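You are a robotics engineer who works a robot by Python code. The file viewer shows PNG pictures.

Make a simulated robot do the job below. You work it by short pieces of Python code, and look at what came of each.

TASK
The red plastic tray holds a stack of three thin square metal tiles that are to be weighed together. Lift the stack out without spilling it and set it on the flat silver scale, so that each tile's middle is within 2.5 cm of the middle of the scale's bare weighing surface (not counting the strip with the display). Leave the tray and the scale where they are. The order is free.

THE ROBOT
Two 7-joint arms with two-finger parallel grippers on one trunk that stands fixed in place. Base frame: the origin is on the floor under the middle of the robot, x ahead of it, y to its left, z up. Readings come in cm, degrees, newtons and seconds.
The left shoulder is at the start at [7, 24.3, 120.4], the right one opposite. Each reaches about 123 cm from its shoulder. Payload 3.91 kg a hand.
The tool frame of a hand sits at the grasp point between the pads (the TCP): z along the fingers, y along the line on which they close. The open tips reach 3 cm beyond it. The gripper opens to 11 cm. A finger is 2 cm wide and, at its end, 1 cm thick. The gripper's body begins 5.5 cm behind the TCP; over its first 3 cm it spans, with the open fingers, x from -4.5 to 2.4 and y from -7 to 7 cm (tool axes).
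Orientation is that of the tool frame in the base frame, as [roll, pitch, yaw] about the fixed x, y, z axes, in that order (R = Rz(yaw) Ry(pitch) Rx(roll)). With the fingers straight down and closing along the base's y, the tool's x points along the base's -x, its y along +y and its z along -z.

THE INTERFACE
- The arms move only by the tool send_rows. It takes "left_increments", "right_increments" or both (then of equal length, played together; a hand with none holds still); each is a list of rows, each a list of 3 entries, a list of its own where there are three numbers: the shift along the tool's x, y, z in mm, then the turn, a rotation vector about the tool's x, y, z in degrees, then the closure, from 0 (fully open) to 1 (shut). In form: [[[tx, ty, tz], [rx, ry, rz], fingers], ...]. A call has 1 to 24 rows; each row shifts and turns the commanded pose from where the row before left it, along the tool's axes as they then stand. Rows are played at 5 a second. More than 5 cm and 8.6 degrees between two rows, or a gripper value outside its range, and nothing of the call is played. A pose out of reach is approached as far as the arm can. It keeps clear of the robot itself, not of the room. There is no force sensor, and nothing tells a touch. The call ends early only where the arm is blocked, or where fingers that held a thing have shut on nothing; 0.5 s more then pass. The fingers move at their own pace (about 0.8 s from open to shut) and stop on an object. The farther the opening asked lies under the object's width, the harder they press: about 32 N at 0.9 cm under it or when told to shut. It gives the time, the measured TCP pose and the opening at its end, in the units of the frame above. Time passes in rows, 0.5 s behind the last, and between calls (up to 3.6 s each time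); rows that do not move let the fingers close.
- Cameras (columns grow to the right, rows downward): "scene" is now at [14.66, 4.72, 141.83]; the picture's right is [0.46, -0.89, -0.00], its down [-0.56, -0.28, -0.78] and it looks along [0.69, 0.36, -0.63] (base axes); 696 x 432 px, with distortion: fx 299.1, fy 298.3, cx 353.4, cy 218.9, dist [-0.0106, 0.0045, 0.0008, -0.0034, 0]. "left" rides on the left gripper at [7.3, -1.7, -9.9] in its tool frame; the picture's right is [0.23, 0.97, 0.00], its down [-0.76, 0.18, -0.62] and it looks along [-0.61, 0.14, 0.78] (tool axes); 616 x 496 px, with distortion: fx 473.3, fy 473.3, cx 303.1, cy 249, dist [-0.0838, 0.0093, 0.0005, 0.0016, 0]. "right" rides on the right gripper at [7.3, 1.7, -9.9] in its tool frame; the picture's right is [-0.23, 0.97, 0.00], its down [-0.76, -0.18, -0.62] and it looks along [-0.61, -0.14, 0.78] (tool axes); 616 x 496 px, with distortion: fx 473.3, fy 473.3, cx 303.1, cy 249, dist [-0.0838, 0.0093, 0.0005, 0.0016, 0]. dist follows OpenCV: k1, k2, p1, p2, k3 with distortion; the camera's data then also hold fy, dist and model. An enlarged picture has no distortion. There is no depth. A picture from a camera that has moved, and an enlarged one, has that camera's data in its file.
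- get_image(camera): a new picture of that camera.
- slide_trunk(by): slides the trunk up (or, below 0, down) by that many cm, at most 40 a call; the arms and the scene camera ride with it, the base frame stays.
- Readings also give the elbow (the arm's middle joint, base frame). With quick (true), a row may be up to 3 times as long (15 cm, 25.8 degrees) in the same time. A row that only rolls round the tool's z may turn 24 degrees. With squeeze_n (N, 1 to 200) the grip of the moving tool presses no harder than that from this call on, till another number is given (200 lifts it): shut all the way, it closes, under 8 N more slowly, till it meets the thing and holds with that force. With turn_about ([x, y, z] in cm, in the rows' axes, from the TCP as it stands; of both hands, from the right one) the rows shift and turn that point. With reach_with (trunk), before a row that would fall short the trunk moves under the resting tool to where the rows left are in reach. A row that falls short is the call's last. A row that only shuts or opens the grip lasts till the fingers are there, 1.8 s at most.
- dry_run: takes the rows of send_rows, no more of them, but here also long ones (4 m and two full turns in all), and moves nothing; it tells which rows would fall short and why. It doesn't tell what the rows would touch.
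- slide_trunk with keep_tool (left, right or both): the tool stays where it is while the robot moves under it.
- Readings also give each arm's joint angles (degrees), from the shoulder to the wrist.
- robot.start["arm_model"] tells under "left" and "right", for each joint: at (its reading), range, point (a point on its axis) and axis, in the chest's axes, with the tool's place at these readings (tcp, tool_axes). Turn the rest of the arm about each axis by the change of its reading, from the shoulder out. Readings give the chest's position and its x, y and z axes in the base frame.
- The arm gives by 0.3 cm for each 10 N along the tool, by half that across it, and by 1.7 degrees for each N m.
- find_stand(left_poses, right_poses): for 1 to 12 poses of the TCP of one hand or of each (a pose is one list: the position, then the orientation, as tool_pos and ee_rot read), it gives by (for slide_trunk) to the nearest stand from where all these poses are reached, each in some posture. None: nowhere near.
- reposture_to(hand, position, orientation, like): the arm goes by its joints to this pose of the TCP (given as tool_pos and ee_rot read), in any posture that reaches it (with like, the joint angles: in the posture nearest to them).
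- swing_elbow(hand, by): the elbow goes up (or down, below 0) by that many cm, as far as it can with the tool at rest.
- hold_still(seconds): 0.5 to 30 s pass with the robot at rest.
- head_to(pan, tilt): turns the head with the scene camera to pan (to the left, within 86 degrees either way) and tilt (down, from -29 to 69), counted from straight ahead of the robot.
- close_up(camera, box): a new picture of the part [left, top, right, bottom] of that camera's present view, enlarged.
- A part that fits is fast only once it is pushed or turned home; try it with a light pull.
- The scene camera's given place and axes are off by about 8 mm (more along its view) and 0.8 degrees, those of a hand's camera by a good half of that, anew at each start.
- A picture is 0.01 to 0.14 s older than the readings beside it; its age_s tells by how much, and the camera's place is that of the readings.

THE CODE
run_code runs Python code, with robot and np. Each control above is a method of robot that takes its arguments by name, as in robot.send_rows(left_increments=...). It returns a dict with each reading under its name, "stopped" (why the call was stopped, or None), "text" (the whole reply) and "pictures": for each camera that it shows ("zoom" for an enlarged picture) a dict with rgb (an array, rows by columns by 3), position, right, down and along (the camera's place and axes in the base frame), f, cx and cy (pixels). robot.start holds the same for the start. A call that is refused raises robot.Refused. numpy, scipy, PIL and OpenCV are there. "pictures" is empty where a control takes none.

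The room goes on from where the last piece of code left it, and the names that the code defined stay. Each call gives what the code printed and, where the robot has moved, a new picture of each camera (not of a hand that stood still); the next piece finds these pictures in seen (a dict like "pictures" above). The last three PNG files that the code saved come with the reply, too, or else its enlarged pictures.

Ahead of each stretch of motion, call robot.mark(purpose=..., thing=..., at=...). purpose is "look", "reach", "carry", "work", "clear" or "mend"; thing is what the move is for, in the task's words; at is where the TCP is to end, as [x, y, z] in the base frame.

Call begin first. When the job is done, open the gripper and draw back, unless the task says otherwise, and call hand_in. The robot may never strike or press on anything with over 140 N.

Request:
begin()

```text
The code runs in /workdir/runs/start0.
clock: 0.0
left_tool_pos: [64.95, 53.81, 117.97]
left_ee_rot: [180.0, -0.1, -180.0]
left_opening: 10.99
left_joint angles: [67.5, 73.8, -43.4, 109.6, 92.1, -115.1, 33.7]
left_elbow: [24.52, 75.25, 116.39]
right_tool_pos: [72.0, -6.91, 114.16]
right_ee_rot: [-179.9, 0.0, -179.9]
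right_opening: 10.98
right_joint angles: [78.2, 31.1, -60.1, 107.8, 86.6, -115.4, 73.2]
right_elbow: [54.43, -49.34, 112.39]
trunk travel left (down, up): [-64.9, 29.1]
chest position: [1.06, 0.31, 120.21]
chest axes: [[1.0, -0.0004, -0.0089], [0.0004, 1.0, -0.0029], [0.0089, 0.0029, 1.0]]
head pan, tilt: [27.2, 38.2]
at 0 s; pictures: scene, right, left
```

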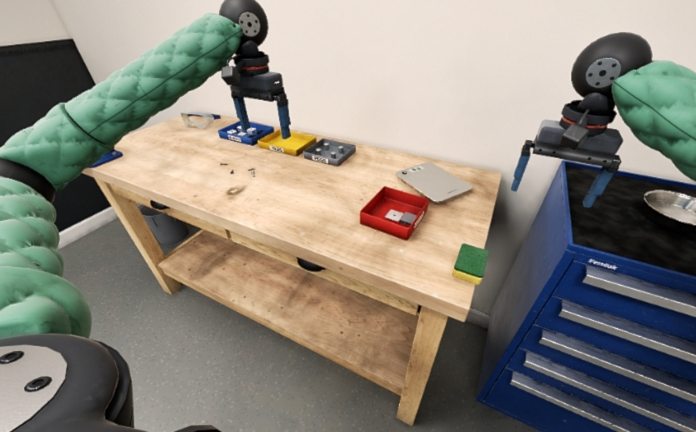

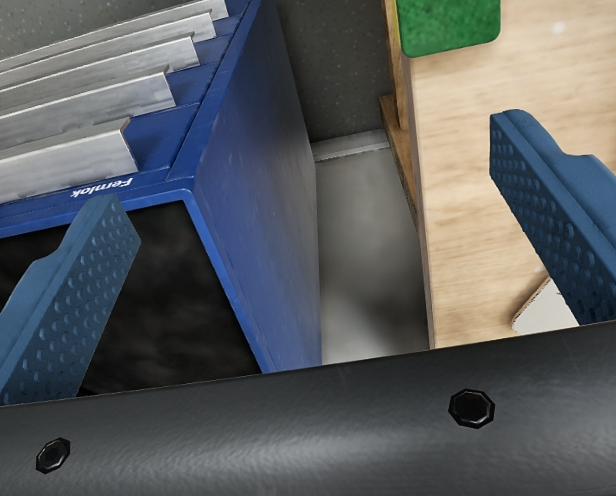

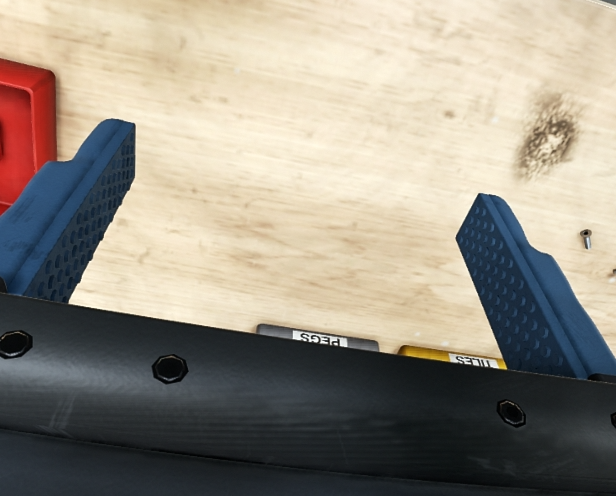

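```python
from PIL import Image
print(robot.start.keys())
print(robot.start['text'])
for k,v in robot.start['pictures'].items():
    print(k,{a:b for a,b in v.items() if a!='rgb'})
z1=robot.close_up(camera='scene',box=[350,175,440,245])
z2=robot.close_up(camera='scene',box=[385,150,485,215])
for i,z in enumerate([z1,z2]):
    p=z['pictures']['zoom']; print({a:b for a,b in p.items() if a!='rgb'},p['rgb'].shape)
    Image.fromarray(p['rgb']).save(f'z{i}.png')
print(robot.start['arm_model'])
```

```text
dict_keys(['stopped', 'text', 'clock', 'left_tool_pos', 'left_ee_rot', 'left_opening', 'left_joint angles', 'left_elbow', 'right_tool_pos', 'right_ee_rot', 'right_opening', 'right_joint angles', 'right_elbow', 'trunk travel left (down, up)', 'chest position', 'chest axes', 'head pan, tilt', 'pictures', 'arm_model'])
clock: 0.0
left_tool_pos: [64.95, 53.81, 117.97]
left_ee_rot: [180.0, -0.1, -180.0]
left_opening: 10.99
left_joint angles: [67.5, 73.8, -43.4, 109.6, 92.1, -115.1, 33.7]
left_elbow: [24.52, 75.25, 116.39]
right_tool_pos: [72.0, -6.91, 114.16]
right_ee_rot: [-179.9, 0.0, -179.9]
right_opening: 10.98
right_joint angles: [78.2, 31.1, -60.1, 107.8, 86.6, -115.4, 73.2]
right_elbow: [54.43, -49.34, 112.39]
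trunk travel left (down, up): [-64.9, 29.1]
chest position: [1.06, 0.31, 120.21]
chest axes: [[1.0, -0.0004, -0.0089], [0.0004, 1.0, -0.0029], [0.0089, 0.0029, 1.0]]
head pan, tilt: [27.2, 38.2]
scene {'position': array([ 14.66,   4.72, 141.83]), 'right': array([ 0.4566, -0.8897, -0.0015]), 'down': array([-0.5571, -0.2846, -0.7802]), 'along': array([ 0.6937,  0.3571, -0.6256]), 'f': 299.1, 'cx': 353.4, 'cy': 218.9, 'fy': 298.3, 'dist': array([-0.0106,  0.0045,  0.0008, -0.0034,  0.    ]), 'model': 'radial', 'age_s': 0.023}
right {'position': array([ 64.57,  -5.23, 123.92]), 'right': array([ 0.2284,  0.9736, -0.0019]), 'down': array([ 0.7617, -0.1775,  0.6231]), 'along': array([ 0.6063, -0.1439, -0.7821]), 'f': 473.3, 'cx': 303.1, 'cy': 249.0, 'fy': 473.3, 'dist': array([-0.0838,  0.0093,  0.0005,  0.0016,  0.    ]), 'model': 'radial', 'age_s': 0.033}
left {'position': array([ 57.58,  52.14, 127.85]), 'right': array([-0.2244,  0.9745, -0.0013]), 'down': array([0.7628, 0.1765, 0.6221]), 'along': array([ 0.6065,  0.1386, -0.7829]), 'f': 473.3, 'cx': 303.1, 'cy': 249.0, 'fy': 473.3, 'dist': array([-0.0838,  0.0093,  0.0005,  0.0016,  0.    ]), 'model': 'radial', 'age_s': 0.022}
{'position': array([ 14.66,   4.72, 141.83]), 'right': array([ 0.4566, -0.8897, -0.0015]), 'down': array([-0.5571, -0.2846, -0.7802]), 'along': array([ 0.6937,  0.3571, -0.6256]), 'f': 1846.3, 'cx': 89.9, 'cy': 272.4, 'age_s': 0.023} (434, 696, 3)
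{'position': array([ 14.66,   4.72, 141.83]), 'right': array([ 0.4566, -0.8897, -0.0015]), 'down': array([-0.5571, -0.2846, -0.7802]), 'along': array([ 0.6937,  0.3571, -0.6256]), 'f': 1980.9, 'cx': -196.0, 'cy': 460.3, 'age_s': 0.023} (434, 696, 3)
{'left': {'at': [67.47, 73.79, -43.43, 109.6, 92.12, -115.15, 33.67], 'range': [[-66.0, 170.0], [-23.0, 147.0], [-147.0, 147.0], [2.0, 144.0], [-164.0, 164.0], [-115.0, 115.0], [-172.0, 172.0]], 'point': [[5.93, 15.24, 0.17], [5.93, 23.9, 0.2], [10.12, 39.49, -1.45], [23.2, 75.13, -3.73], [37.12, 70.2, 3.38], [62.46, 53.08, 18.14], [62.55, 53.11, 12.64]], 'axis': [[0.0, -1.0, -0.0029], [0.3749, -0.0027, 0.9271], [-0.2587, -0.9606, 0.1018], [0.3887, -0.2, -0.8994], [-0.7462, 0.5042, -0.4347], [-0.5544, -0.8321, -0.0134], [-0.0164, -0.0052, 0.9999]], 'slides': [False, False, False, False, False, False, False], 'tcp': [62.77, 53.18, -0.86], 'tool_axes': [[-0.9999, 0.0001, -0.0164], [0.0, 1.0, 0.0052], [0.0164, 0.0052, -0.9999]]}, 'right': {'at': [78.21, 31.07, -60.06, 107.78, 86.63, -115.36, 73.17], 'range': [[-66.0, 170.0], [-23.0, 147.0], [-147.0, 147.0], [2.0, 144.0], [-164.0, 164.0], [-115.0, 115.0], [-172.0, 172.0]], 'point': [[5.93, -15.94, 0.08], [5.93, -24.6, 0.06], [19.56, -32.96, -2.69], [53.35, -49.73, -7.58], [60.98, -36.92, -0.75], [69.61, -7.62, 14.06], [69.7, -7.6, 8.56]], 'axis': [[0.0, -1.0, -0.0029], [-0.1956, 0.0028, -0.9807], [0.84, -0.5155, -0.169], [-0.083, -0.4301, 0.899], [0.2541, 0.8631, 0.4364], [0.9571, -0.2894, 0.0153], [0.0172, 0.0042, -0.9998]], 'slides': [False, False, False, False, False, False, False], 'tcp': [69.93, -7.54, -4.94], 'tool_axes': [[-0.9999, -0.0001, -0.0172], [-0.0001, 1.0, 0.0042], [0.0172, 0.0042, -0.9998]]}}
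at 0 s; pictures: z0.png, z1.png
```

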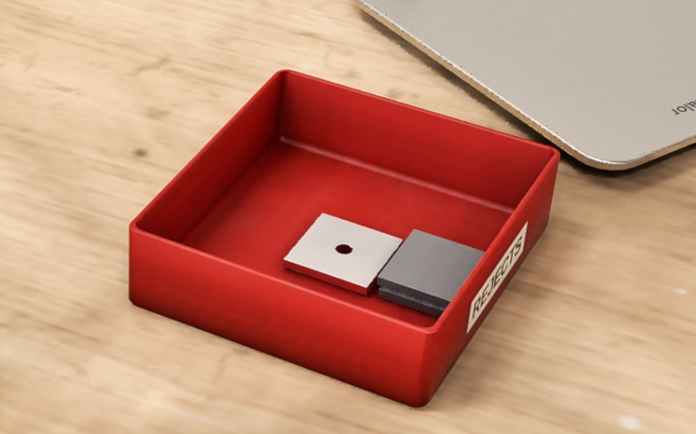

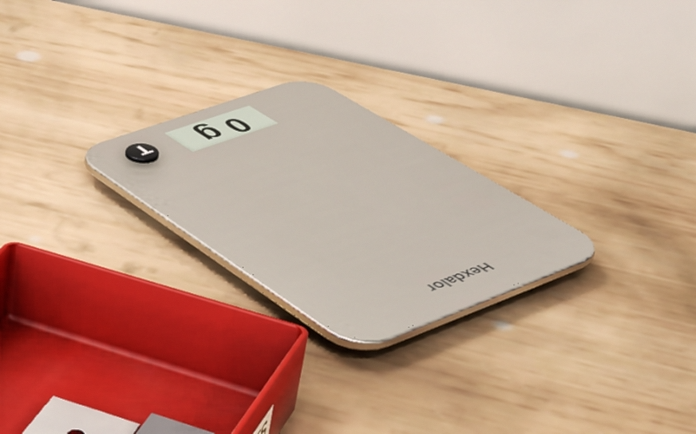

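```python
z3=robot.close_up(camera='scene',box=[380,200,426,232])
z4=robot.close_up(camera='left',box=[0,40,150,230])
z5=robot.close_up(camera='right',box=[470,240,616,360])
for i,z in enumerate([z3,z4,z5]):
    p=z['pictures']['zoom']; print({a:b for a,b in p.items() if a!='rgb'},p['rgb'].shape)
    Image.fromarray(p['rgb']).save(f'z{i}.png')
```

```text
{'position': array([ 14.66,   4.72, 141.83]), 'right': array([ 0.4566, -0.8897, -0.0015]), 'down': array([-0.5571, -0.2846, -0.7802]), 'along': array([ 0.6937,  0.3571, -0.6256]), 'f': 4032.7, 'cx': -322.3, 'cy': 256.4, 'age_s': 0.023} (434, 696, 3)
{'position': array([ 57.58,  52.14, 127.85]), 'right': array([-0.2244,  0.9745, -0.0013]), 'down': array([0.7628, 0.1765, 0.6221]), 'along': array([ 0.6065,  0.1386, -0.7829]), 'f': 1171.8, 'cx': 826.8, 'cy': 548.0, 'age_s': 0.022} (500, 616, 3)
{'position': array([ 64.57,  -5.23, 123.92]), 'right': array([ 0.2284,  0.9736, -0.0019]), 'down': array([ 0.7617, -0.1775,  0.6231]), 'along': array([ 0.6063, -0.1439, -0.7821]), 'f': 1858.0, 'cx': -661.2, 'cy': 42.2, 'age_s': 0.033} (500, 616, 3)
at 0 s; pictures: z0.png, z1.png, z2.png
```

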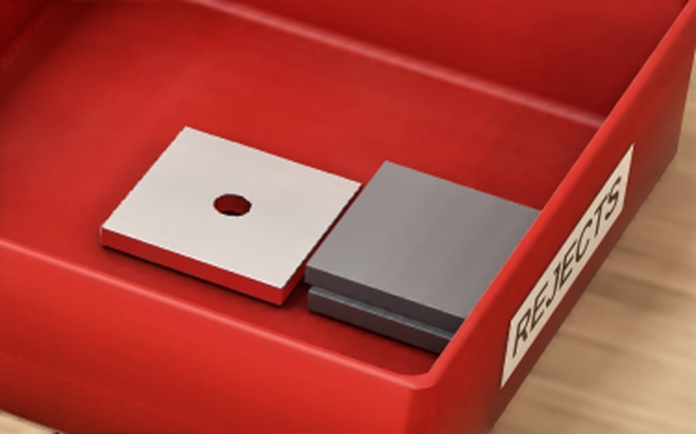

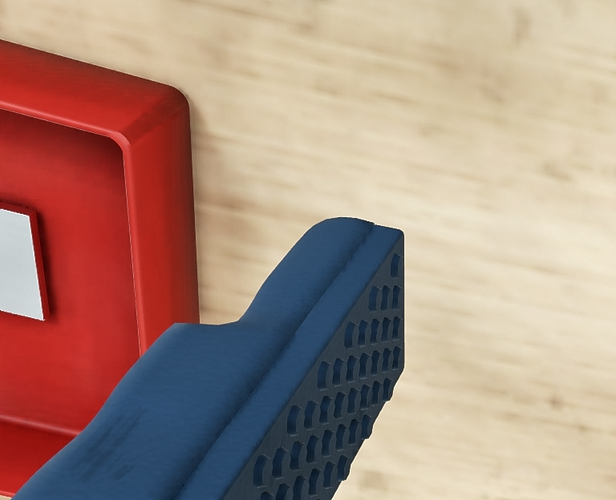

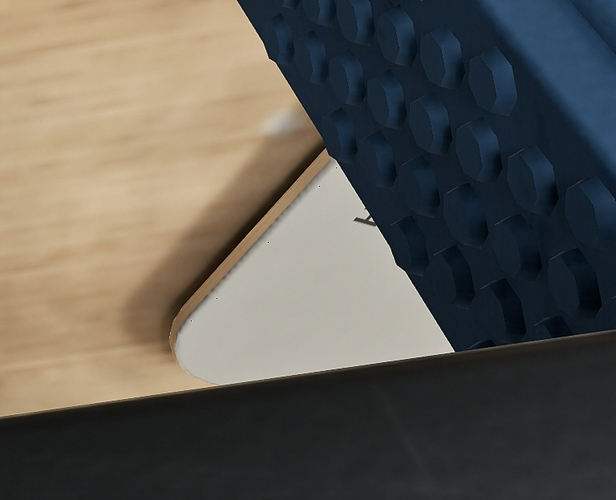

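```python
import cv2
from scipy.spatial.transform import Rotation as Rot
def ray(p,u,v):
    if 'dist' in p and p.get('dist') is not None:
        K=np.array([[p['f'],0,p['cx']],[0,p.get('fy',p['f']),p['cy']],[0,0,1.]])
        x,y=cv2.undistortPointsIter(np.array([[[u,v]]],float),K,np.array(p['dist'],float),None,None,(3,50,1e-9))[0,0]
    else:
        x=(u-p['cx'])/p['f'];y=(v-p['cy'])/p['f']
    d=np.array(p['right'])*x+np.array(p['down'])*y+np.array(p['along'])
    return np.array(p['position'],float),d/np.linalg.norm(d)
def onz(p,u,v,z):
    o,d=ray(p,u,v); return o+d*(z-o[2])/d[2]
def tri(*rs):
    A=np.zeros((3,3));b=np.zeros(3)
    for o,d in rs:
        M=np.eye(3)-np.outer(d,d);A+=M;b+=M@o
    x=np.linalg.solve(A,b)
    return x,[round(float(np.linalg.norm(np.cross(x-o,d))),2) for o,d in rs]
def proj(p,X):
    X=np.atleast_2d(X)-np.array(p['position'])
    c=np.stack([X@p['right'],X@p['down'],X@p['along']],1)
    K=np.array([[p['f'],0,p['cx']],[0,p.get('fy',p['f']),p['cy']],[0,0,1.]])
    return cv2.projectPoints(c,np.zeros(3),np.zeros(3),K,np.array(p.get('dist',np.zeros(5)),float))[0][:,0]
np.set_printoptions(precision=2,suppress=True)
S=robot.start['pictures']
Z1,Z2,Z3,Z4,Z5=[z['pictures']['zoom'] for z in (z1,z2,z3,z4,z5)]
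print('tray rim near-left',tri(ray(Z1,133,226),ray(Z4,127,137)))
print('plate near-left',tri(ray(Z3,101,227),ray(Z4,30,214)))
print('plate far-left',tri(ray(Z3,186,127),ray(Z4,44,320)))
print('knot',tri(ray(S['scene'],235,190),ray(S['left'],548,138)))
print('scale corner',tri(ray(Z2,592,252),ray(Z5,178,355)))
za=robot.close_up(camera='scene',box=[210,150,280,205])['pictures']['zoom']
zb=robot.close_up(camera='left',box=[480,80,616,300])['pictures']['zoom']
zc=robot.close_up(camera='scene',box=[435,225,515,295])['pictures']['zoom']
for i,p in enumerate([za,zb,zc]): Image.fromarray(p['rgb']).save(f'z{i}.png')
```

```text
tray rim near-left (array([74.98, 33.54, 90.98]), [0.03, 0.03])
plate near-left (array([80.28, 28.03, 87.41]), [0.13, 0.13])
plate far-left (array([84.67, 27.75, 87.34]), [0.17, 0.17])
knot (array([71.12, 78.63, 86.99]), [0.42, 0.42])
scale corner (array([108.36,   8.39,  87.83]), [0.63, 0.63])
at 0 s; pictures: z0.png, z1.png, z2.png
```

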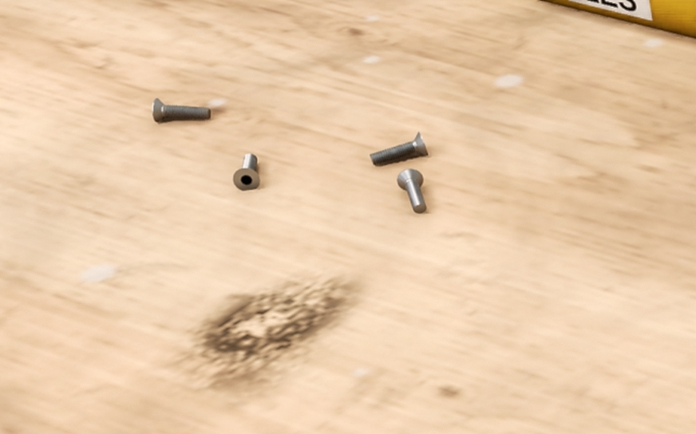

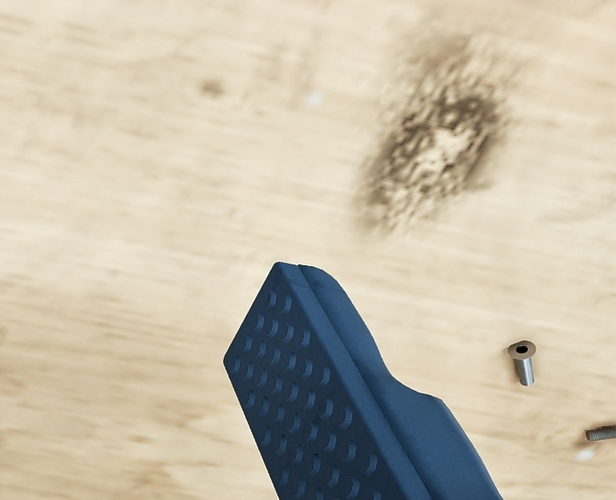

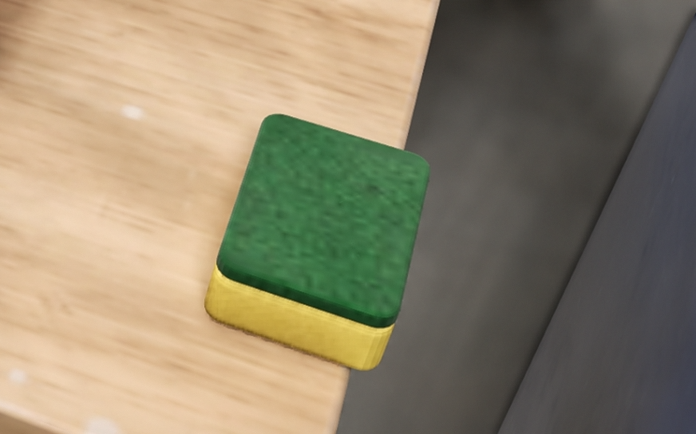

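```python
print('spot',tri(ray(za,449,391),ray(zb,211,88)))
print('spot',tri(ray(za,361,374),ray(zb,314,99)))
print('screw',tri(ray(za,246,180),ray(zb,522,349)))
print('spot',tri(ray(za,217,104),ray(zb,585,455)))
print('spot R',tri(ray(zc,132,112),ray(S['right'],558,27)))
print('spot R',tri(ray(Z2,502,326),ray(Z5,278,124)))
for n,uv in dict(nl=(133,226),fl=(283,70),fr=(558,150),nr=(430,334)).items(): print('rim',n,onz(Z1,*uv,91.0))
for n,uv in dict(nl=(130,300),nr=(424,407)).items(): print('bottom',n,onz(Z1,*uv,86.6))
for n,uv in dict(nl=(101,227),fl=(186,127),fr=(361,184),nr=(284,289)).items(): print('plate',n,onz(Z3,*uv,87.4))
for z in (88,88.4):
  for n,uv in dict(nl=(306,266),fl=(386,161),fr=(540,211),nr=(466,319)).items(): print('stack',n,onz(Z3,*uv,z))
for n,uv in dict(a=(75,155),b=(312,76),c=(607,252),d=(352,352)).items(): print('scale',n,onz(Z2,*uv,88))
```

```text
spot (array([71.5 , 69.11, 85.81]), [0.19, 0.19])
spot (array([71.1 , 73.71, 85.49]), [0.25, 0.25])
screw (array([81.01, 90.24, 85.45]), [0.4, 0.4])
spot (array([87.56, 99.24, 84.21]), [0.47, 0.47])
spot R (array([76.49, 10.83, 87.54]), [0.31, 0.31])
spot R (array([101.37,  11.13,  86.58]), [0.49, 0.49])
rim nl [74.91 33.53 91.  ]
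rim fl [90.17 32.5  91.  ]
rim fr [89.58 18.03 91.  ]
rim nr [73.86 19.04 91.  ]
bottom nl [74.92 33.62 86.6 ]
bottom nr [74.17 18.91 86.6 ]
plate nl [80.12 28.05 87.4 ]
plate fl [84.35 27.74 87.4 ]
plate fr [84.14 23.53 87.4 ]
plate nr [79.91 23.75 87.4 ]
stack nl [80.14 23.4  88.  ]
stack fl [84.41 23.12 88.  ]
stack fr [84.23 19.55 88.  ]
stack nr [79.99 19.8  88.  ]
stack nl [79.65 23.26 88.4 ]
stack fl [83.89 22.98 88.4 ]
stack fr [83.71 19.44 88.4 ]
stack nr [79.5  19.69 88.4 ]
scale a [104.32  34.45  88.  ]
scale b [118.88  25.61  88.  ]
scale c [107.39   7.33  88.  ]
scale d [93.14 16.4  88.  ]
at 0 s; pictures: none, as the robot has not moved
```

```python
def Rm(rpy): return Rot.from_euler('xyz',rpy,degrees=True)
def down(yaw): return Rm([180,0,180+yaw])
def rows_from(poses,p0,R0):
    rows=[];p=np.array(p0,float);R=R0
    for q,Q,g in poses:
        rows.append([[float(a) for a in R.inv().apply(np.array(q)-p)*10],[float(a) for a in (R.inv()*Q).as_rotvec(degrees=True)],float(g)])
        p=np.array(q,float);R=Q
    return rows
def ease(n,a=0.25):
    t=(np.arange(n*50)+.5)/(n*50); v=np.minimum(1,np.minimum(t,1-t)/a); s=np.cumsum(v); s/=s[-1]
    return s[49::50]
def line(p0,R0,g0,p1,R1,g1,n,a=0.25):
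    rv=(R0.inv()*R1).as_rotvec()
    return [(np.array(p0)+(np.array(p1)-np.array(p0))*s,R0*Rot.from_rotvec(rv*s),g0+(g1-g0)*s) for s in ease(n,a)]
P0=np.array(robot.start['left_tool_pos']);R0=Rm(robot.start['left_ee_rot'])
for yaw in (-94,86):
    e=list(down(yaw).as_euler('xyz',degrees=True))
    print(yaw,e,down(yaw).as_matrix())
    print(robot.find_stand(left_poses=[[82,21,90]+e,[104.5,19,91]+e,[104.5,19,100]+e])['text'])
    ps=[([81,26,103],down(yaw),.4),([82,21,90],down(yaw),.4),([82,21,99],down(yaw),.4),([104.5,19,98],down(yaw),.4),([104.5,19,91],down(yaw),.4)]
    print(robot.dry_run(left_increments=rows_from(ps,P0,R0))['text'])
```

```text
-94 [np.float64(180.0), np.float64(0.0), np.float64(86.0)] [[ 0.07  1.    0.  ]
 [ 1.   -0.07 -0.  ]
 [ 0.    0.   -1.  ]]
by: 0.0
every row is in reach
86 [np.float64(-180.0), np.float64(0.0), np.float64(-94.0)] [[-0.07 -1.   -0.  ]
 [-1.    0.07  0.  ]
 [ 0.    0.   -1.  ]]
by: 0.0
every row is in reach
at 0 s; pictures: scene
```

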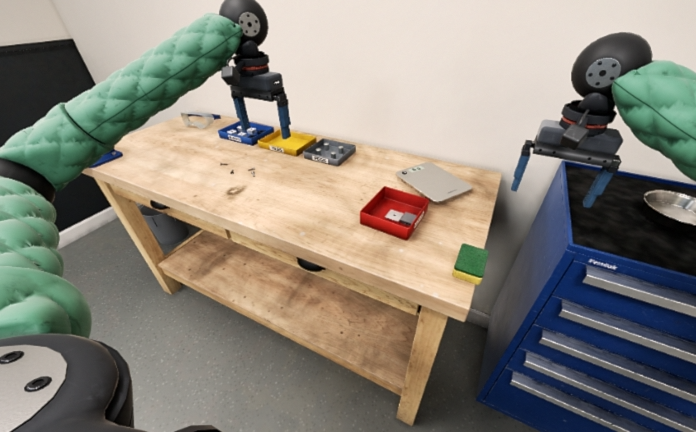

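```python
cur=dict(p=P0.copy(),R=R0,g=0.0)
def play(poses,**kw):
    rows=rows_from(poses,cur['p'],cur['R'])
    r=robot.send_rows(left_increments=rows,**kw)
    cur.update(p=np.array(poses[-1][0],float),R=poses[-1][1],g=poses[-1][2])
    print(r['text']); print('cmd',cur['p'],cur['R'].as_euler('xyz',degrees=True))
    return r
robot.mark(purpose='reach',thing='stack of three metal tiles',at=[82,21.1,90])
r1=play(line(cur['p'],cur['R'],0,[81.0,24.0,101.0],down(-93.5),0.33,15,a=0.22))
print(r1['pictures'].keys())
```

```text
clock: 4.2
left_tool_pos: [80.93, 23.88, 101.31]
left_ee_rot: [-179.8, 0.0, 86.5]
left_opening: 7.36
left_joint angles: [75.4, 45.2, -69.1, 99.9, 81.0, -101.6, -41.6]
left_elbow: [46.54, 60.38, 111.8]
right_tool_pos: [72.02, -6.86, 114.14]
right_ee_rot: [-179.8, -0.1, -179.9]
right_opening: 10.98
right_joint angles: [78.3, 30.9, -60.1, 107.9, 86.7, -115.5, 73.5]
right_elbow: [54.47, -49.22, 112.55]
left joints allow a turn about the tool's z of: [130.0, -210.0]
trunk travel left (down, up): [-64.9, 29.1]
chest position: [1.44, 0.15, 120.34]
chest axes: [[0.9999, -0.0001, -0.0106], [0.0001, 1.0, -0.0012], [0.0106, 0.0012, 0.9999]]
head pan, tilt: [27.2, 38.2]
cmd [ 81.  24. 101.] [-180.     0.    86.5]
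dict_keys([])
at 4 s; pictures: scene, left
```

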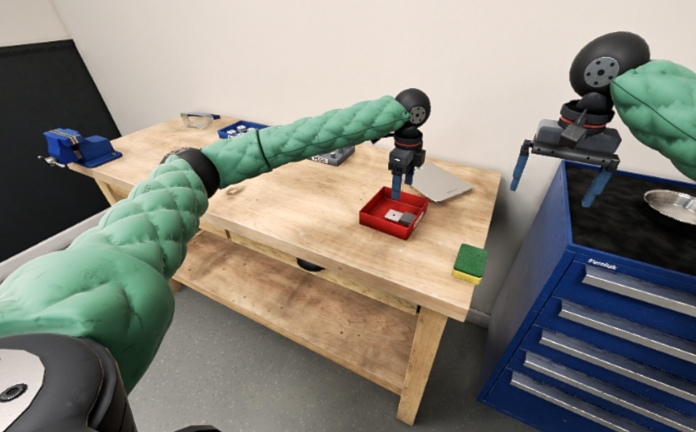

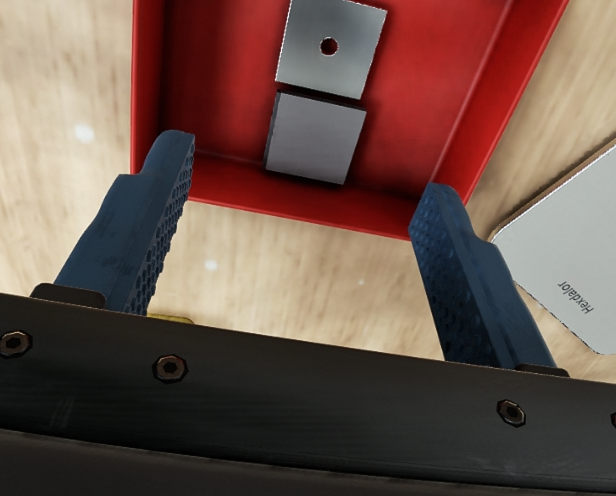

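```python
V1=dict(seen)
print({a:b for a,b in V1['left'].items() if a!='rgb'})
print({a:b for a,b in V1['scene'].items() if a!='rgb'})
def zoom(cam,box,name):
    p=robot.close_up(camera=cam,box=box)['pictures']['zoom']; Image.fromarray(p['rgb']).save(name+'.png'); print(name,p['f'],p['cx'],p['cy'],p['rgb'].shape); return p
A1=zoom('left',[245,80,385,195],'a1')
A2=zoom('left',[260,0,400,112],'a2')
A3=zoom('scene',[360,160,440,240],'a3')
```

```text
{'position': array([ 79.66,  31.4 , 111.25]), 'right': array([ 0.99,  0.17, -0.  ]), 'down': array([ 0.13, -0.77,  0.62]), 'along': array([ 0.1 , -0.61, -0.78]), 'f': 473.3, 'cx': 303.1, 'cy': 249.0, 'fy': 473.3, 'dist': array([-0.08,  0.01,  0.  ,  0.  ,  0.  ]), 'model': 'radial', 'age_s': 0.031}
{'position': array([ 14.9 ,   4.48, 141.83]), 'right': array([ 0.46, -0.89, -0.  ]), 'down': array([-0.56, -0.28, -0.78]), 'along': array([ 0.69,  0.36, -0.63]), 'f': 299.1, 'cx': 353.4, 'cy': 218.9, 'fy': 298.3, 'dist': array([-0.01,  0.  ,  0.  , -0.  ,  0.  ]), 'model': 'radial', 'age_s': 0.032}
a1 2021.8 256.8 731.5 (500, 616, 3)
a2 2008.4 191.4 1086.2 (500, 616, 3)
a3 1613.9 95.3 319.9 (434, 696, 3)
at 4 s; pictures: a1.png, a2.png, a3.png
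```

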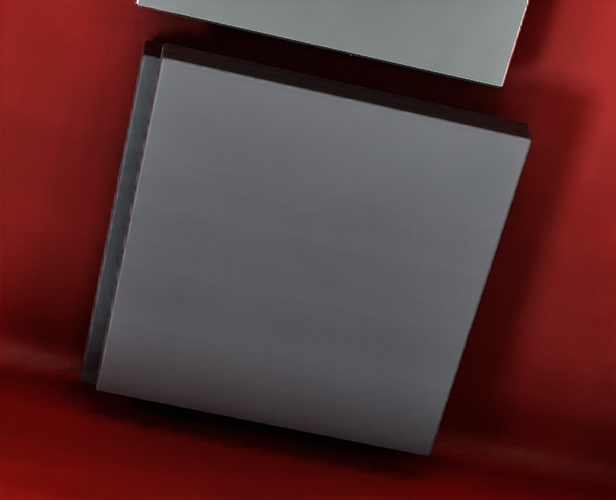

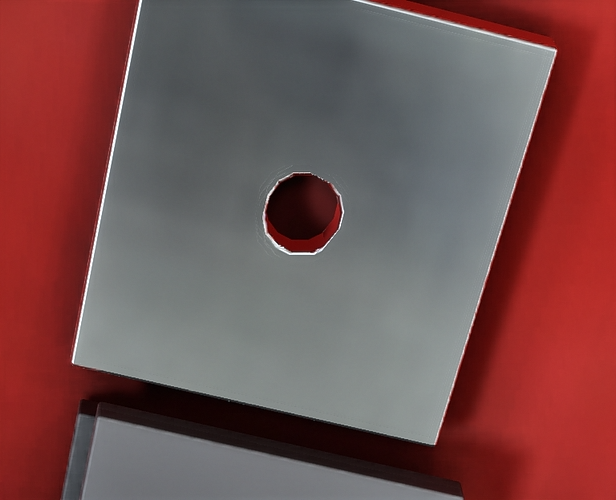

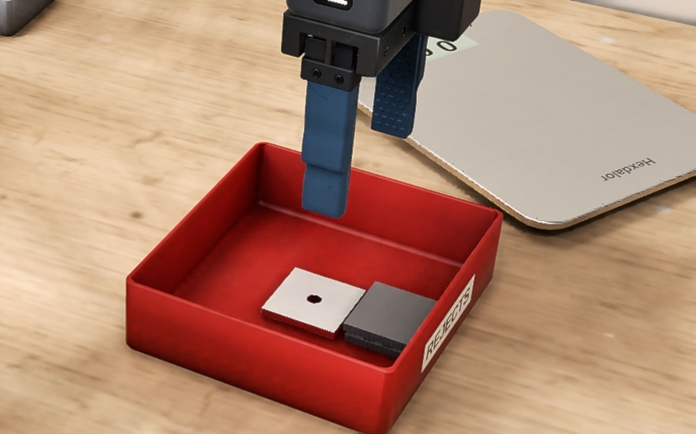

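```python
def enh(p,name,g=0.5,crop=None,s=1):
    a=(255*(p['rgb']/255.)**g).astype(np.uint8); im=Image.fromarray(a)
    if crop: im=im.crop(crop)
    im=im.resize((int(im.width*s),int(im.height*s)),Image.BICUBIC); im.save(name+'.png')
A4=robot.close_up(camera='scene',box=[392,207,420,229])['pictures']['zoom']
enh(A4,'e1',0.55,s=1.5)
enh(A1,'e2',0.45,crop=(60,0,580,220),s=2)
enh(Z3,'e3',0.55,crop=(240,140,560,400),s=3)
print('stack nl',tri(ray(Z3,306,266),ray(A1,162,57)))
print('stack fl',tri(ray(Z3,386,161),ray(A1,532,139)))
print('plate fl',tri(ray(Z3,186,127),ray(A2,557,49)),tri(ray(Z4,44,320),ray(A2,557,49)))
print('plate fr',tri(ray(Z3,361,184),ray(A2,437,445)))
print('plate nr',tri(ray(Z3,284,289),ray(A2,72,363)))
print('plate hole',tri(ray(Z3,232,205),ray(A2,303,213)))
for z in (87.6,88,88.4):
    c=np.array([onz(A1,*uv,z) for uv in [(162,57),(532,139),(430,456),(97,389)]])
    d=np.roll(c,-1,0)-c
    print(z,c.mean(0),np.linalg.norm(d,axis=1),np.degrees(np.arctan2(d[:,1],d[:,0])))
```

```text
stack nl (array([79.9 , 23.16, 88.32]), [0.18, 0.18])
stack fl (array([84.31, 22.91, 88.24]), [0.2, 0.2])
plate fl (array([84.22, 27.57, 87.57]), [0.13, 0.13]) (array([84.42, 27.67, 87.72]), [0.25, 0.25])
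plate fr (array([83.93, 23.29, 87.72]), [0.2, 0.2])
plate nr (array([79.55, 23.5 , 87.81]), [0.15, 0.15])
plate hole (array([81.86, 25.55, 87.73]), [0.15, 0.15])
87.6 [82.16 20.34 87.6 ] [4.57 4.54 4.55 4.52] [ -3.03 -93.07 176.76  87.08]
88 [82.12 20.53 88.  ] [4.49 4.46 4.48 4.44] [ -3.03 -93.07 176.76  87.08]
88.4 [82.07 20.72 88.4 ] [4.41 4.38 4.4  4.37] [ -3.03 -93.07 176.76  87.08]
at 4 s; pictures: e1.png, e2.png, e3.png
```

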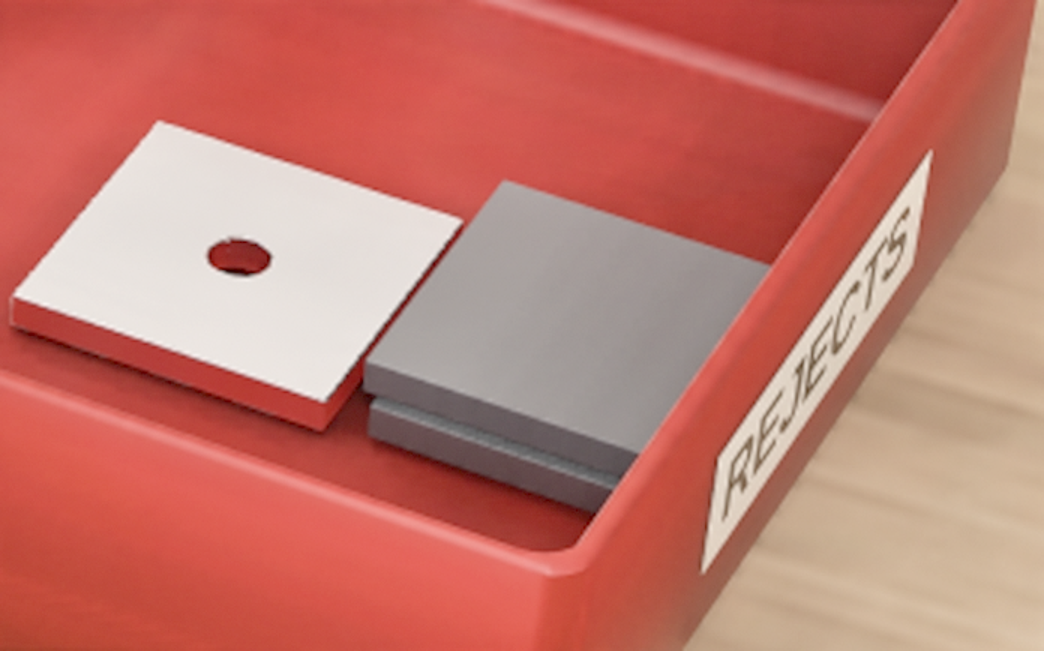

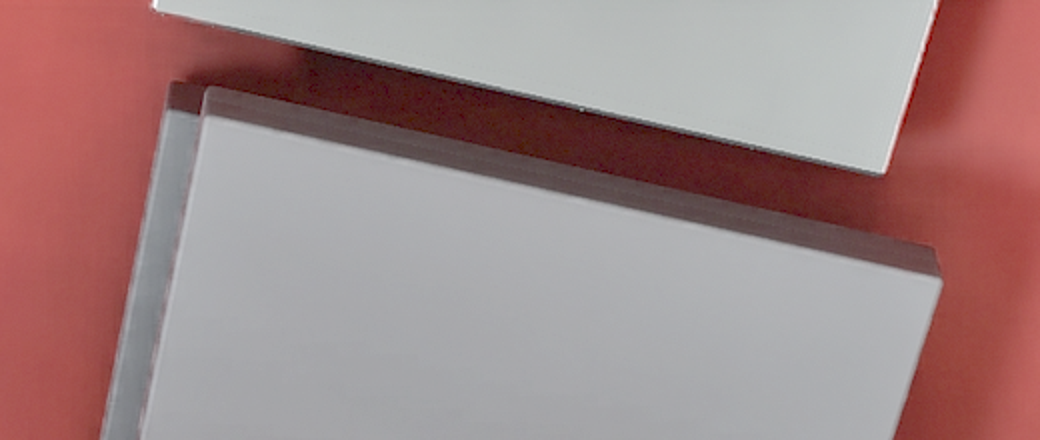

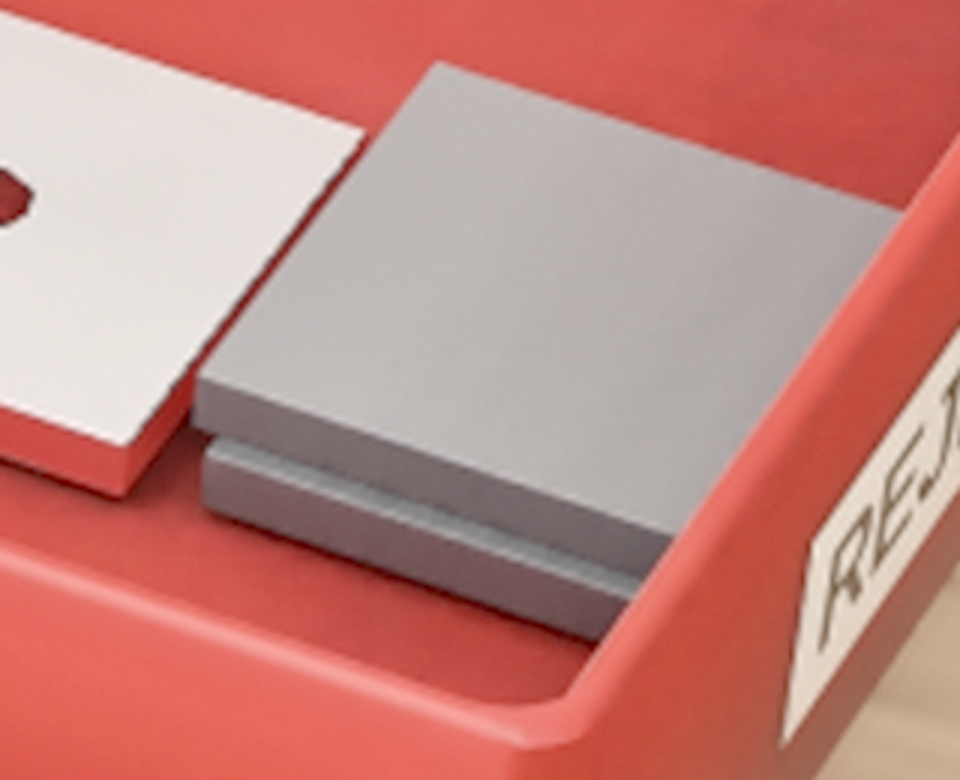

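```python
B1=robot.close_up(camera='left',box=[266,78,306,110])['pictures']['zoom']
B2=robot.close_up(camera='left',box=[338,90,378,122])['pictures']['zoom']
B3=robot.close_up(camera='left',box=[250,150,290,182])['pictures']['zoom']
for n,p in zip(('b1','b2','b3'),(B1,B2,B3)):
    enh(p,n,0.45,s=1.5); print(p['f'],p['cx'],p['cy'])
```

```text
6983.0 564.6 2560.2
6983.0 -508.9 2379.8
6983.0 798.8 1479.6
at 4 s; pictures: b1.png, b2.png, b3.png
```

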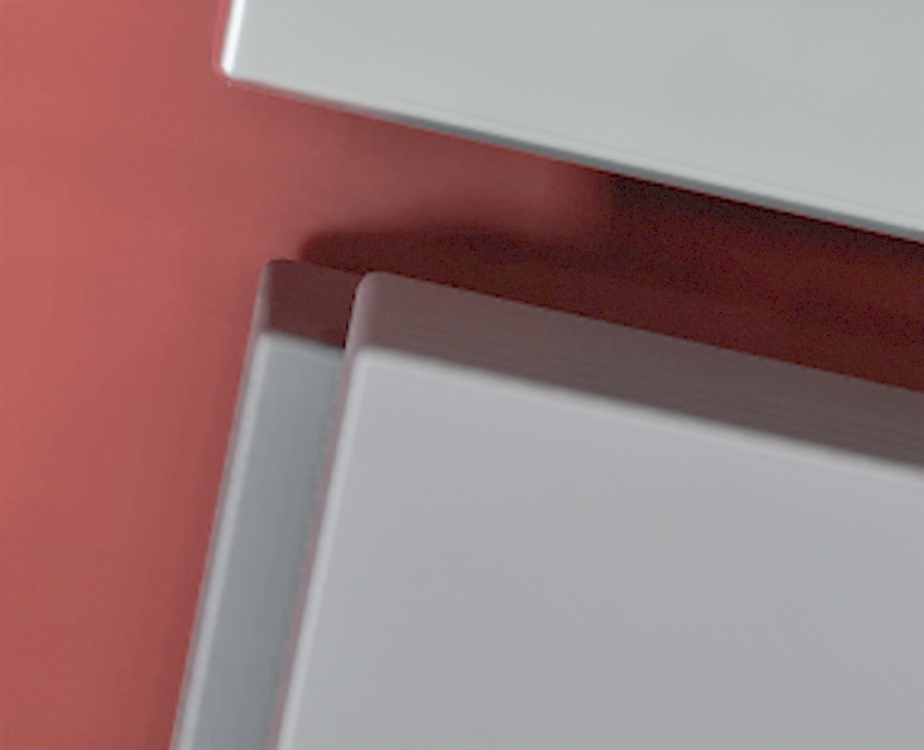

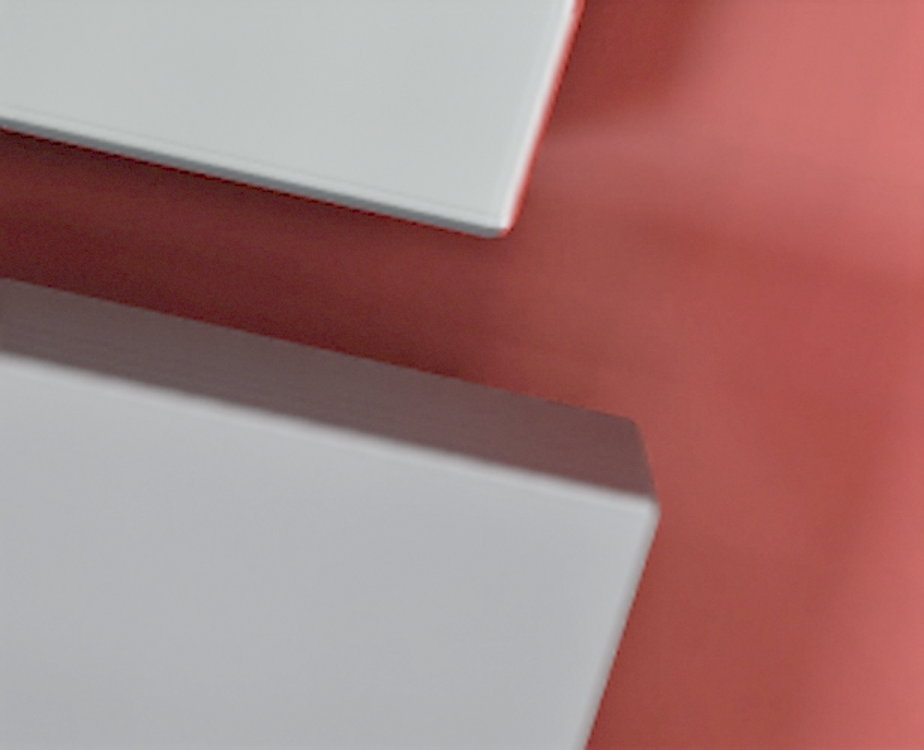

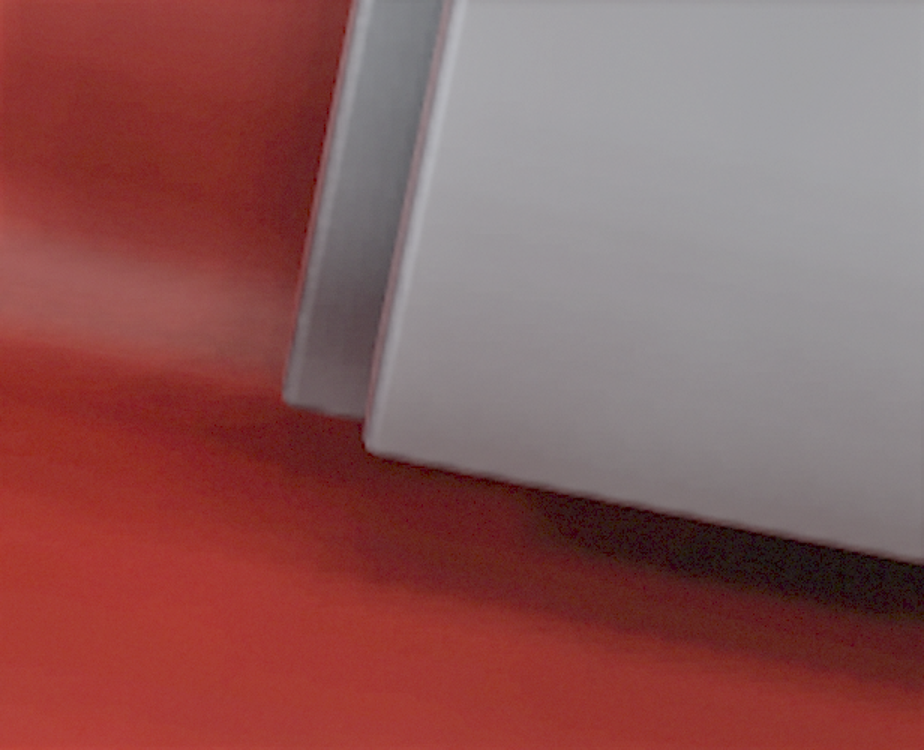

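```python
B4=robot.close_up(camera='left',box=[309,30,349,62])['pictures']['zoom']
B5=robot.close_up(camera='left',box=[355,0,395,30])['pictures']['zoom']
B6=robot.close_up(camera='scene',box=[382,205,420,231])['pictures']['zoom']
for n,p in zip(('b4','b5','b6'),(B4,B5,B6)):
    enh(p,n,0.6,s=1.5); print(p['f'],p['cx'],p['cy'])
h=lambda u,v,s=1.5:((u+.5)/s-.5,(v+.5)/s-.5)
print('top tile top nl',tri(ray(A4,*h(365,361)),ray(B1,*h(356,346))))
print('top tile bot nl',tri(ray(A4,*h(364,392)),ray(B1,*h(362,270))))
print('2nd tile top nl',tri(ray(A4,*h(370,405)),ray(B1,*h(258,330))))
print('2nd tile bot nl',tri(ray(A4,*h(369,436)),ray(B1,*h(266,259))))
print('top tile top fl',tri(ray(A4,*h(503,181)),ray(B2,*h(661,503))))
print('plate top nr',tri(ray(A4,*h(327,402)),ray(B1,*h(220,78))))
print('plate top fr',tri(ray(A4,*h(463,218)),ray(B2,*h(507,238))))
```

```text
6983.0 -79.0 3296.1
6983.0 -775.2 3785.7
4637.6 -392.2 231.7
top tile top nl (array([79.89, 23.17, 88.35]), [0.19, 0.19])
top tile bot nl (array([79.9 , 23.15, 87.85]), [0.18, 0.18])
2nd tile top nl (array([79.68, 22.99, 87.87]), [0.18, 0.18])
2nd tile bot nl (array([79.69, 22.97, 87.38]), [0.17, 0.17])
top tile top fl (array([84.29, 22.92, 88.25]), [0.22, 0.22])
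plate top nr (array([79.53, 23.5 , 87.82]), [0.17, 0.17])
plate top fr (array([83.9 , 23.28, 87.78]), [0.2, 0.2])
at 4 s; pictures: b4.png, b5.png, b6.png
```

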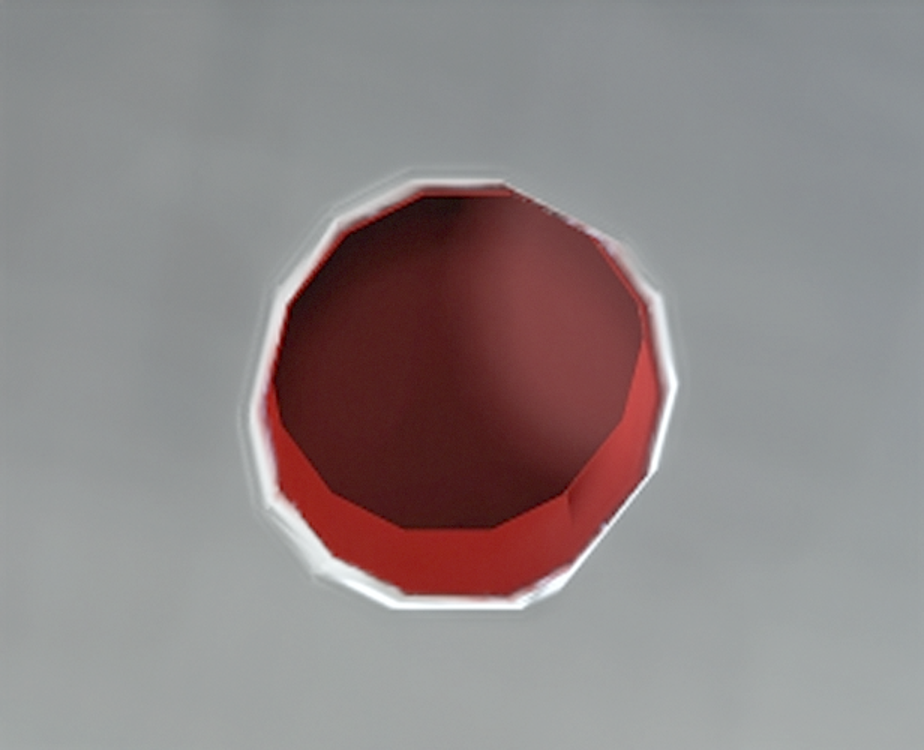

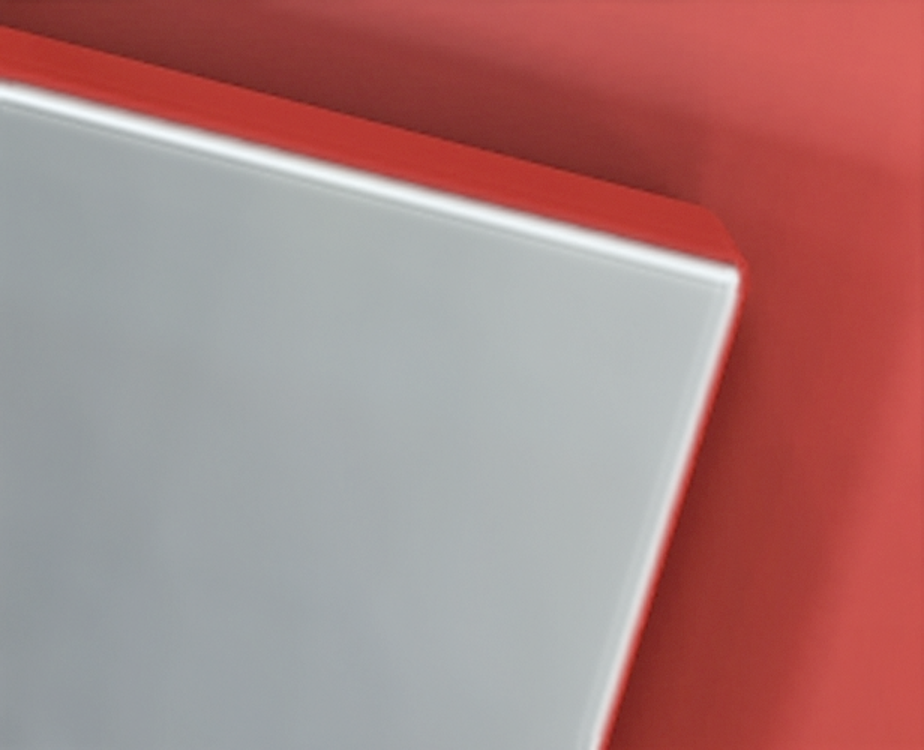

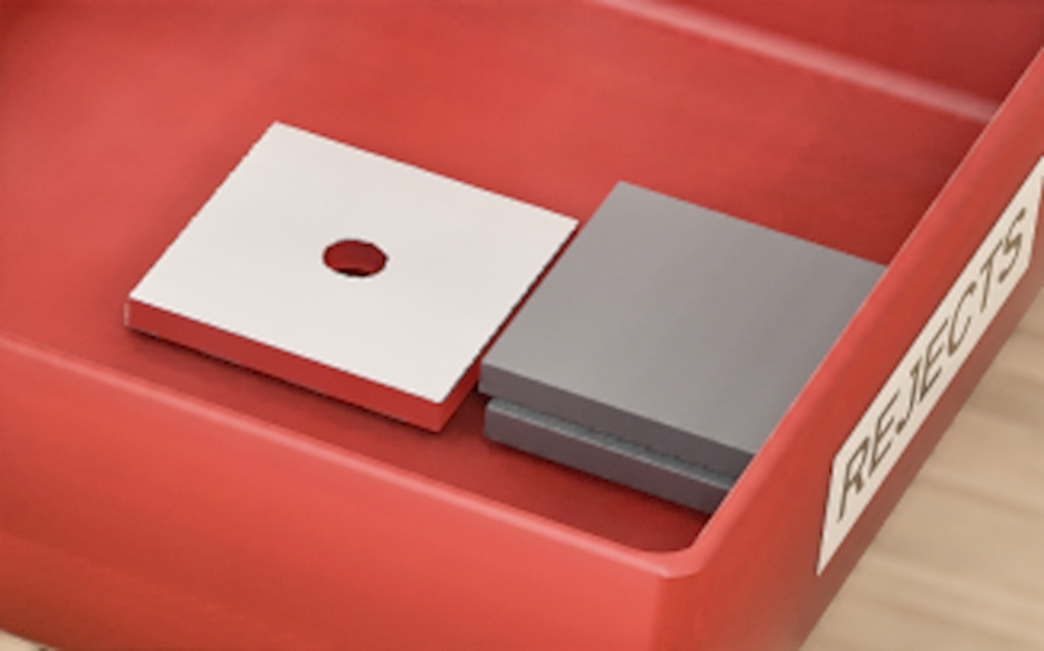

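```python
F1=robot.close_up(camera='left',box=[120,115,230,205])['pictures']['zoom']
F2=robot.close_up(camera='left',box=[385,170,495,260])['pictures']['zoom']
F3=robot.close_up(camera='scene',box=[380,170,425,204])['pictures']['zoom']
T1=np.array(r1['left_tool_pos']);Q1=Rm(r1['left_ee_rot']);w=r1['left_opening']/2
tips=np.array([[sx,sy*(w+t),3] for sy in(-1,1) for t in (0,1) for sx in (-1,1)])
def over(p,X,name,g=0.6,s=1.5):
    a=(255*(p['rgb']/255.)**g).astype(np.uint8); a=cv2.resize(a,None,fx=s,fy=s,interpolation=cv2.INTER_CUBIC)
    for u,v in proj(p,X):
        if abs(u)<5000 and abs(v)<5000: cv2.circle(a,(int(round((u+.5)*s-.5)),int(round((v+.5)*s-.5))),3,(0,255,0),1)
    Image.fromarray(a).save(name+'.png')
for n,p in zip(('f1','f2','f3'),(F1,F2,F3)): over(p,T1+Q1.apply(tips),n)
```

```text
at 4 s; pictures: f1.png, f2.png, f3.png
```

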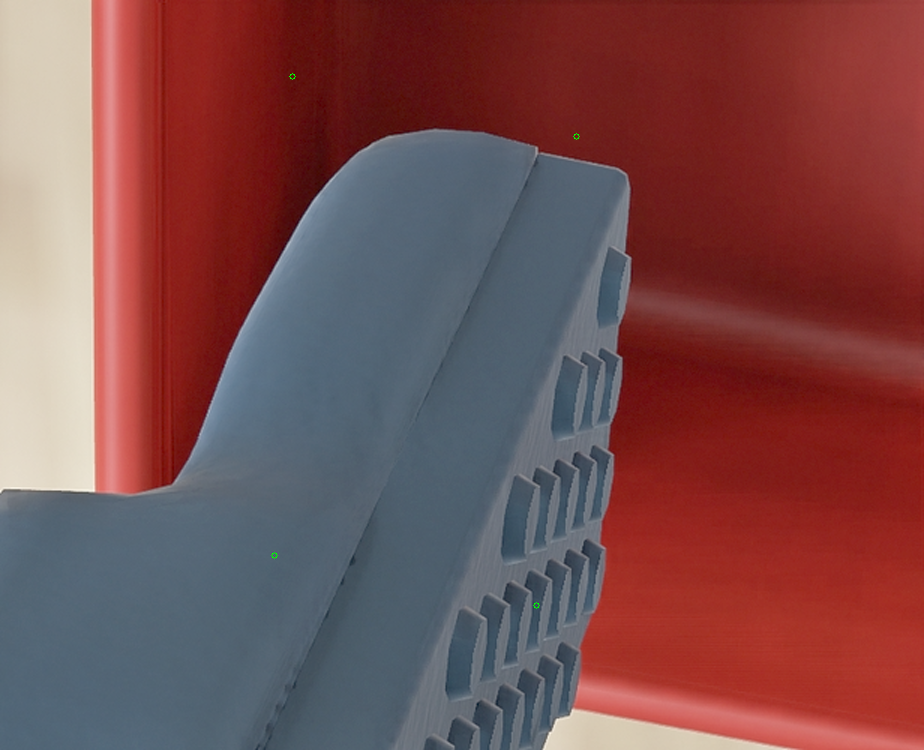

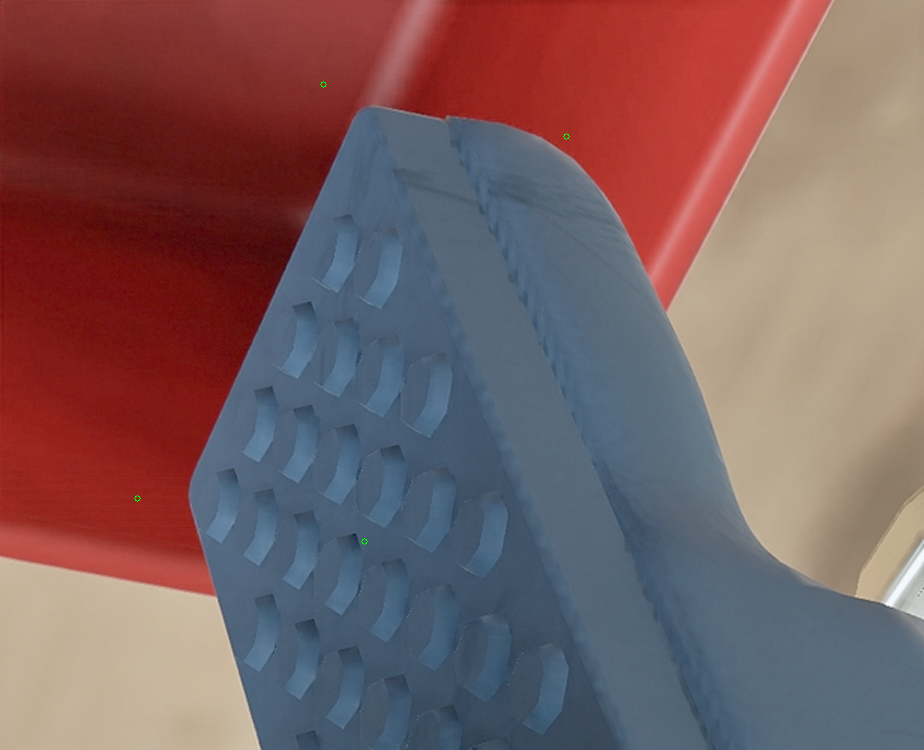

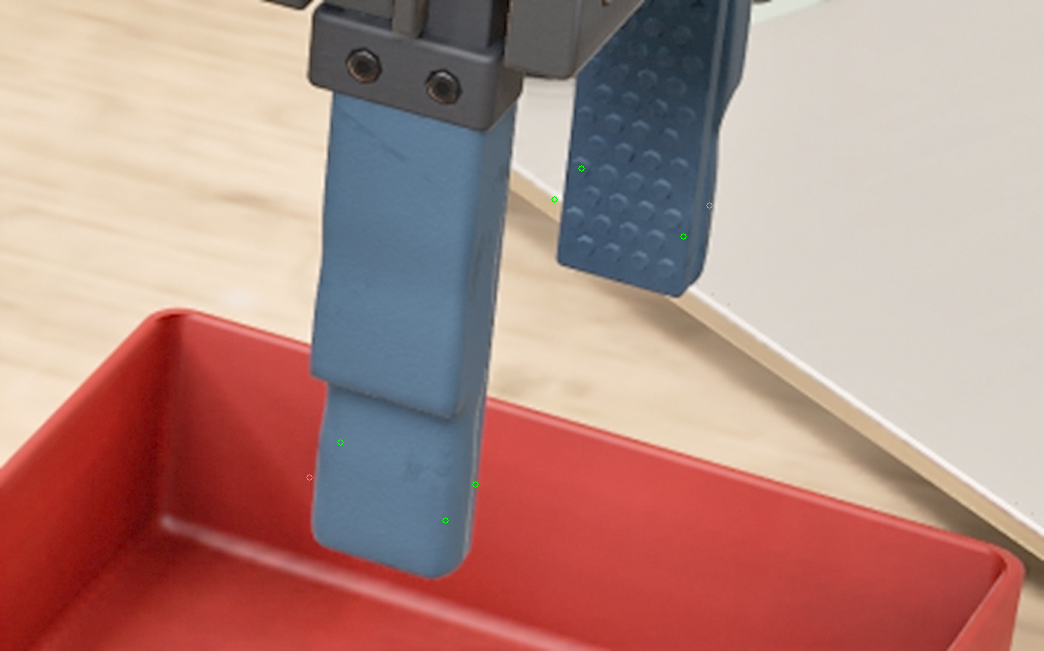

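```python
G1=robot.close_up(camera='scene',box=[500,150,620,220])['pictures']['zoom']
TR=np.array(r1['right_tool_pos']);QR=Rm(r1['right_ee_rot']);w=r1['right_opening']/2
over(G1,TR+QR.apply(np.array([[sx,sy*w,3] for sy in(-1,1) for sx in (-1,1)])),'g1')
G2=zoom('left',[480,120,616,370],'g2')
G3=zoom('scene',[370,205,490,285],'g3')
G4=robot.close_up(camera='left',box=[50,100,400,330])['pictures']['zoom']
```

```text
g2 908.7 -25.4 258.6 (500, 616, 3)
g3 1610.6 -67.2 75.7 (434, 696, 3)
at 4 s; pictures: g1.png, g2.png, g3.png
```

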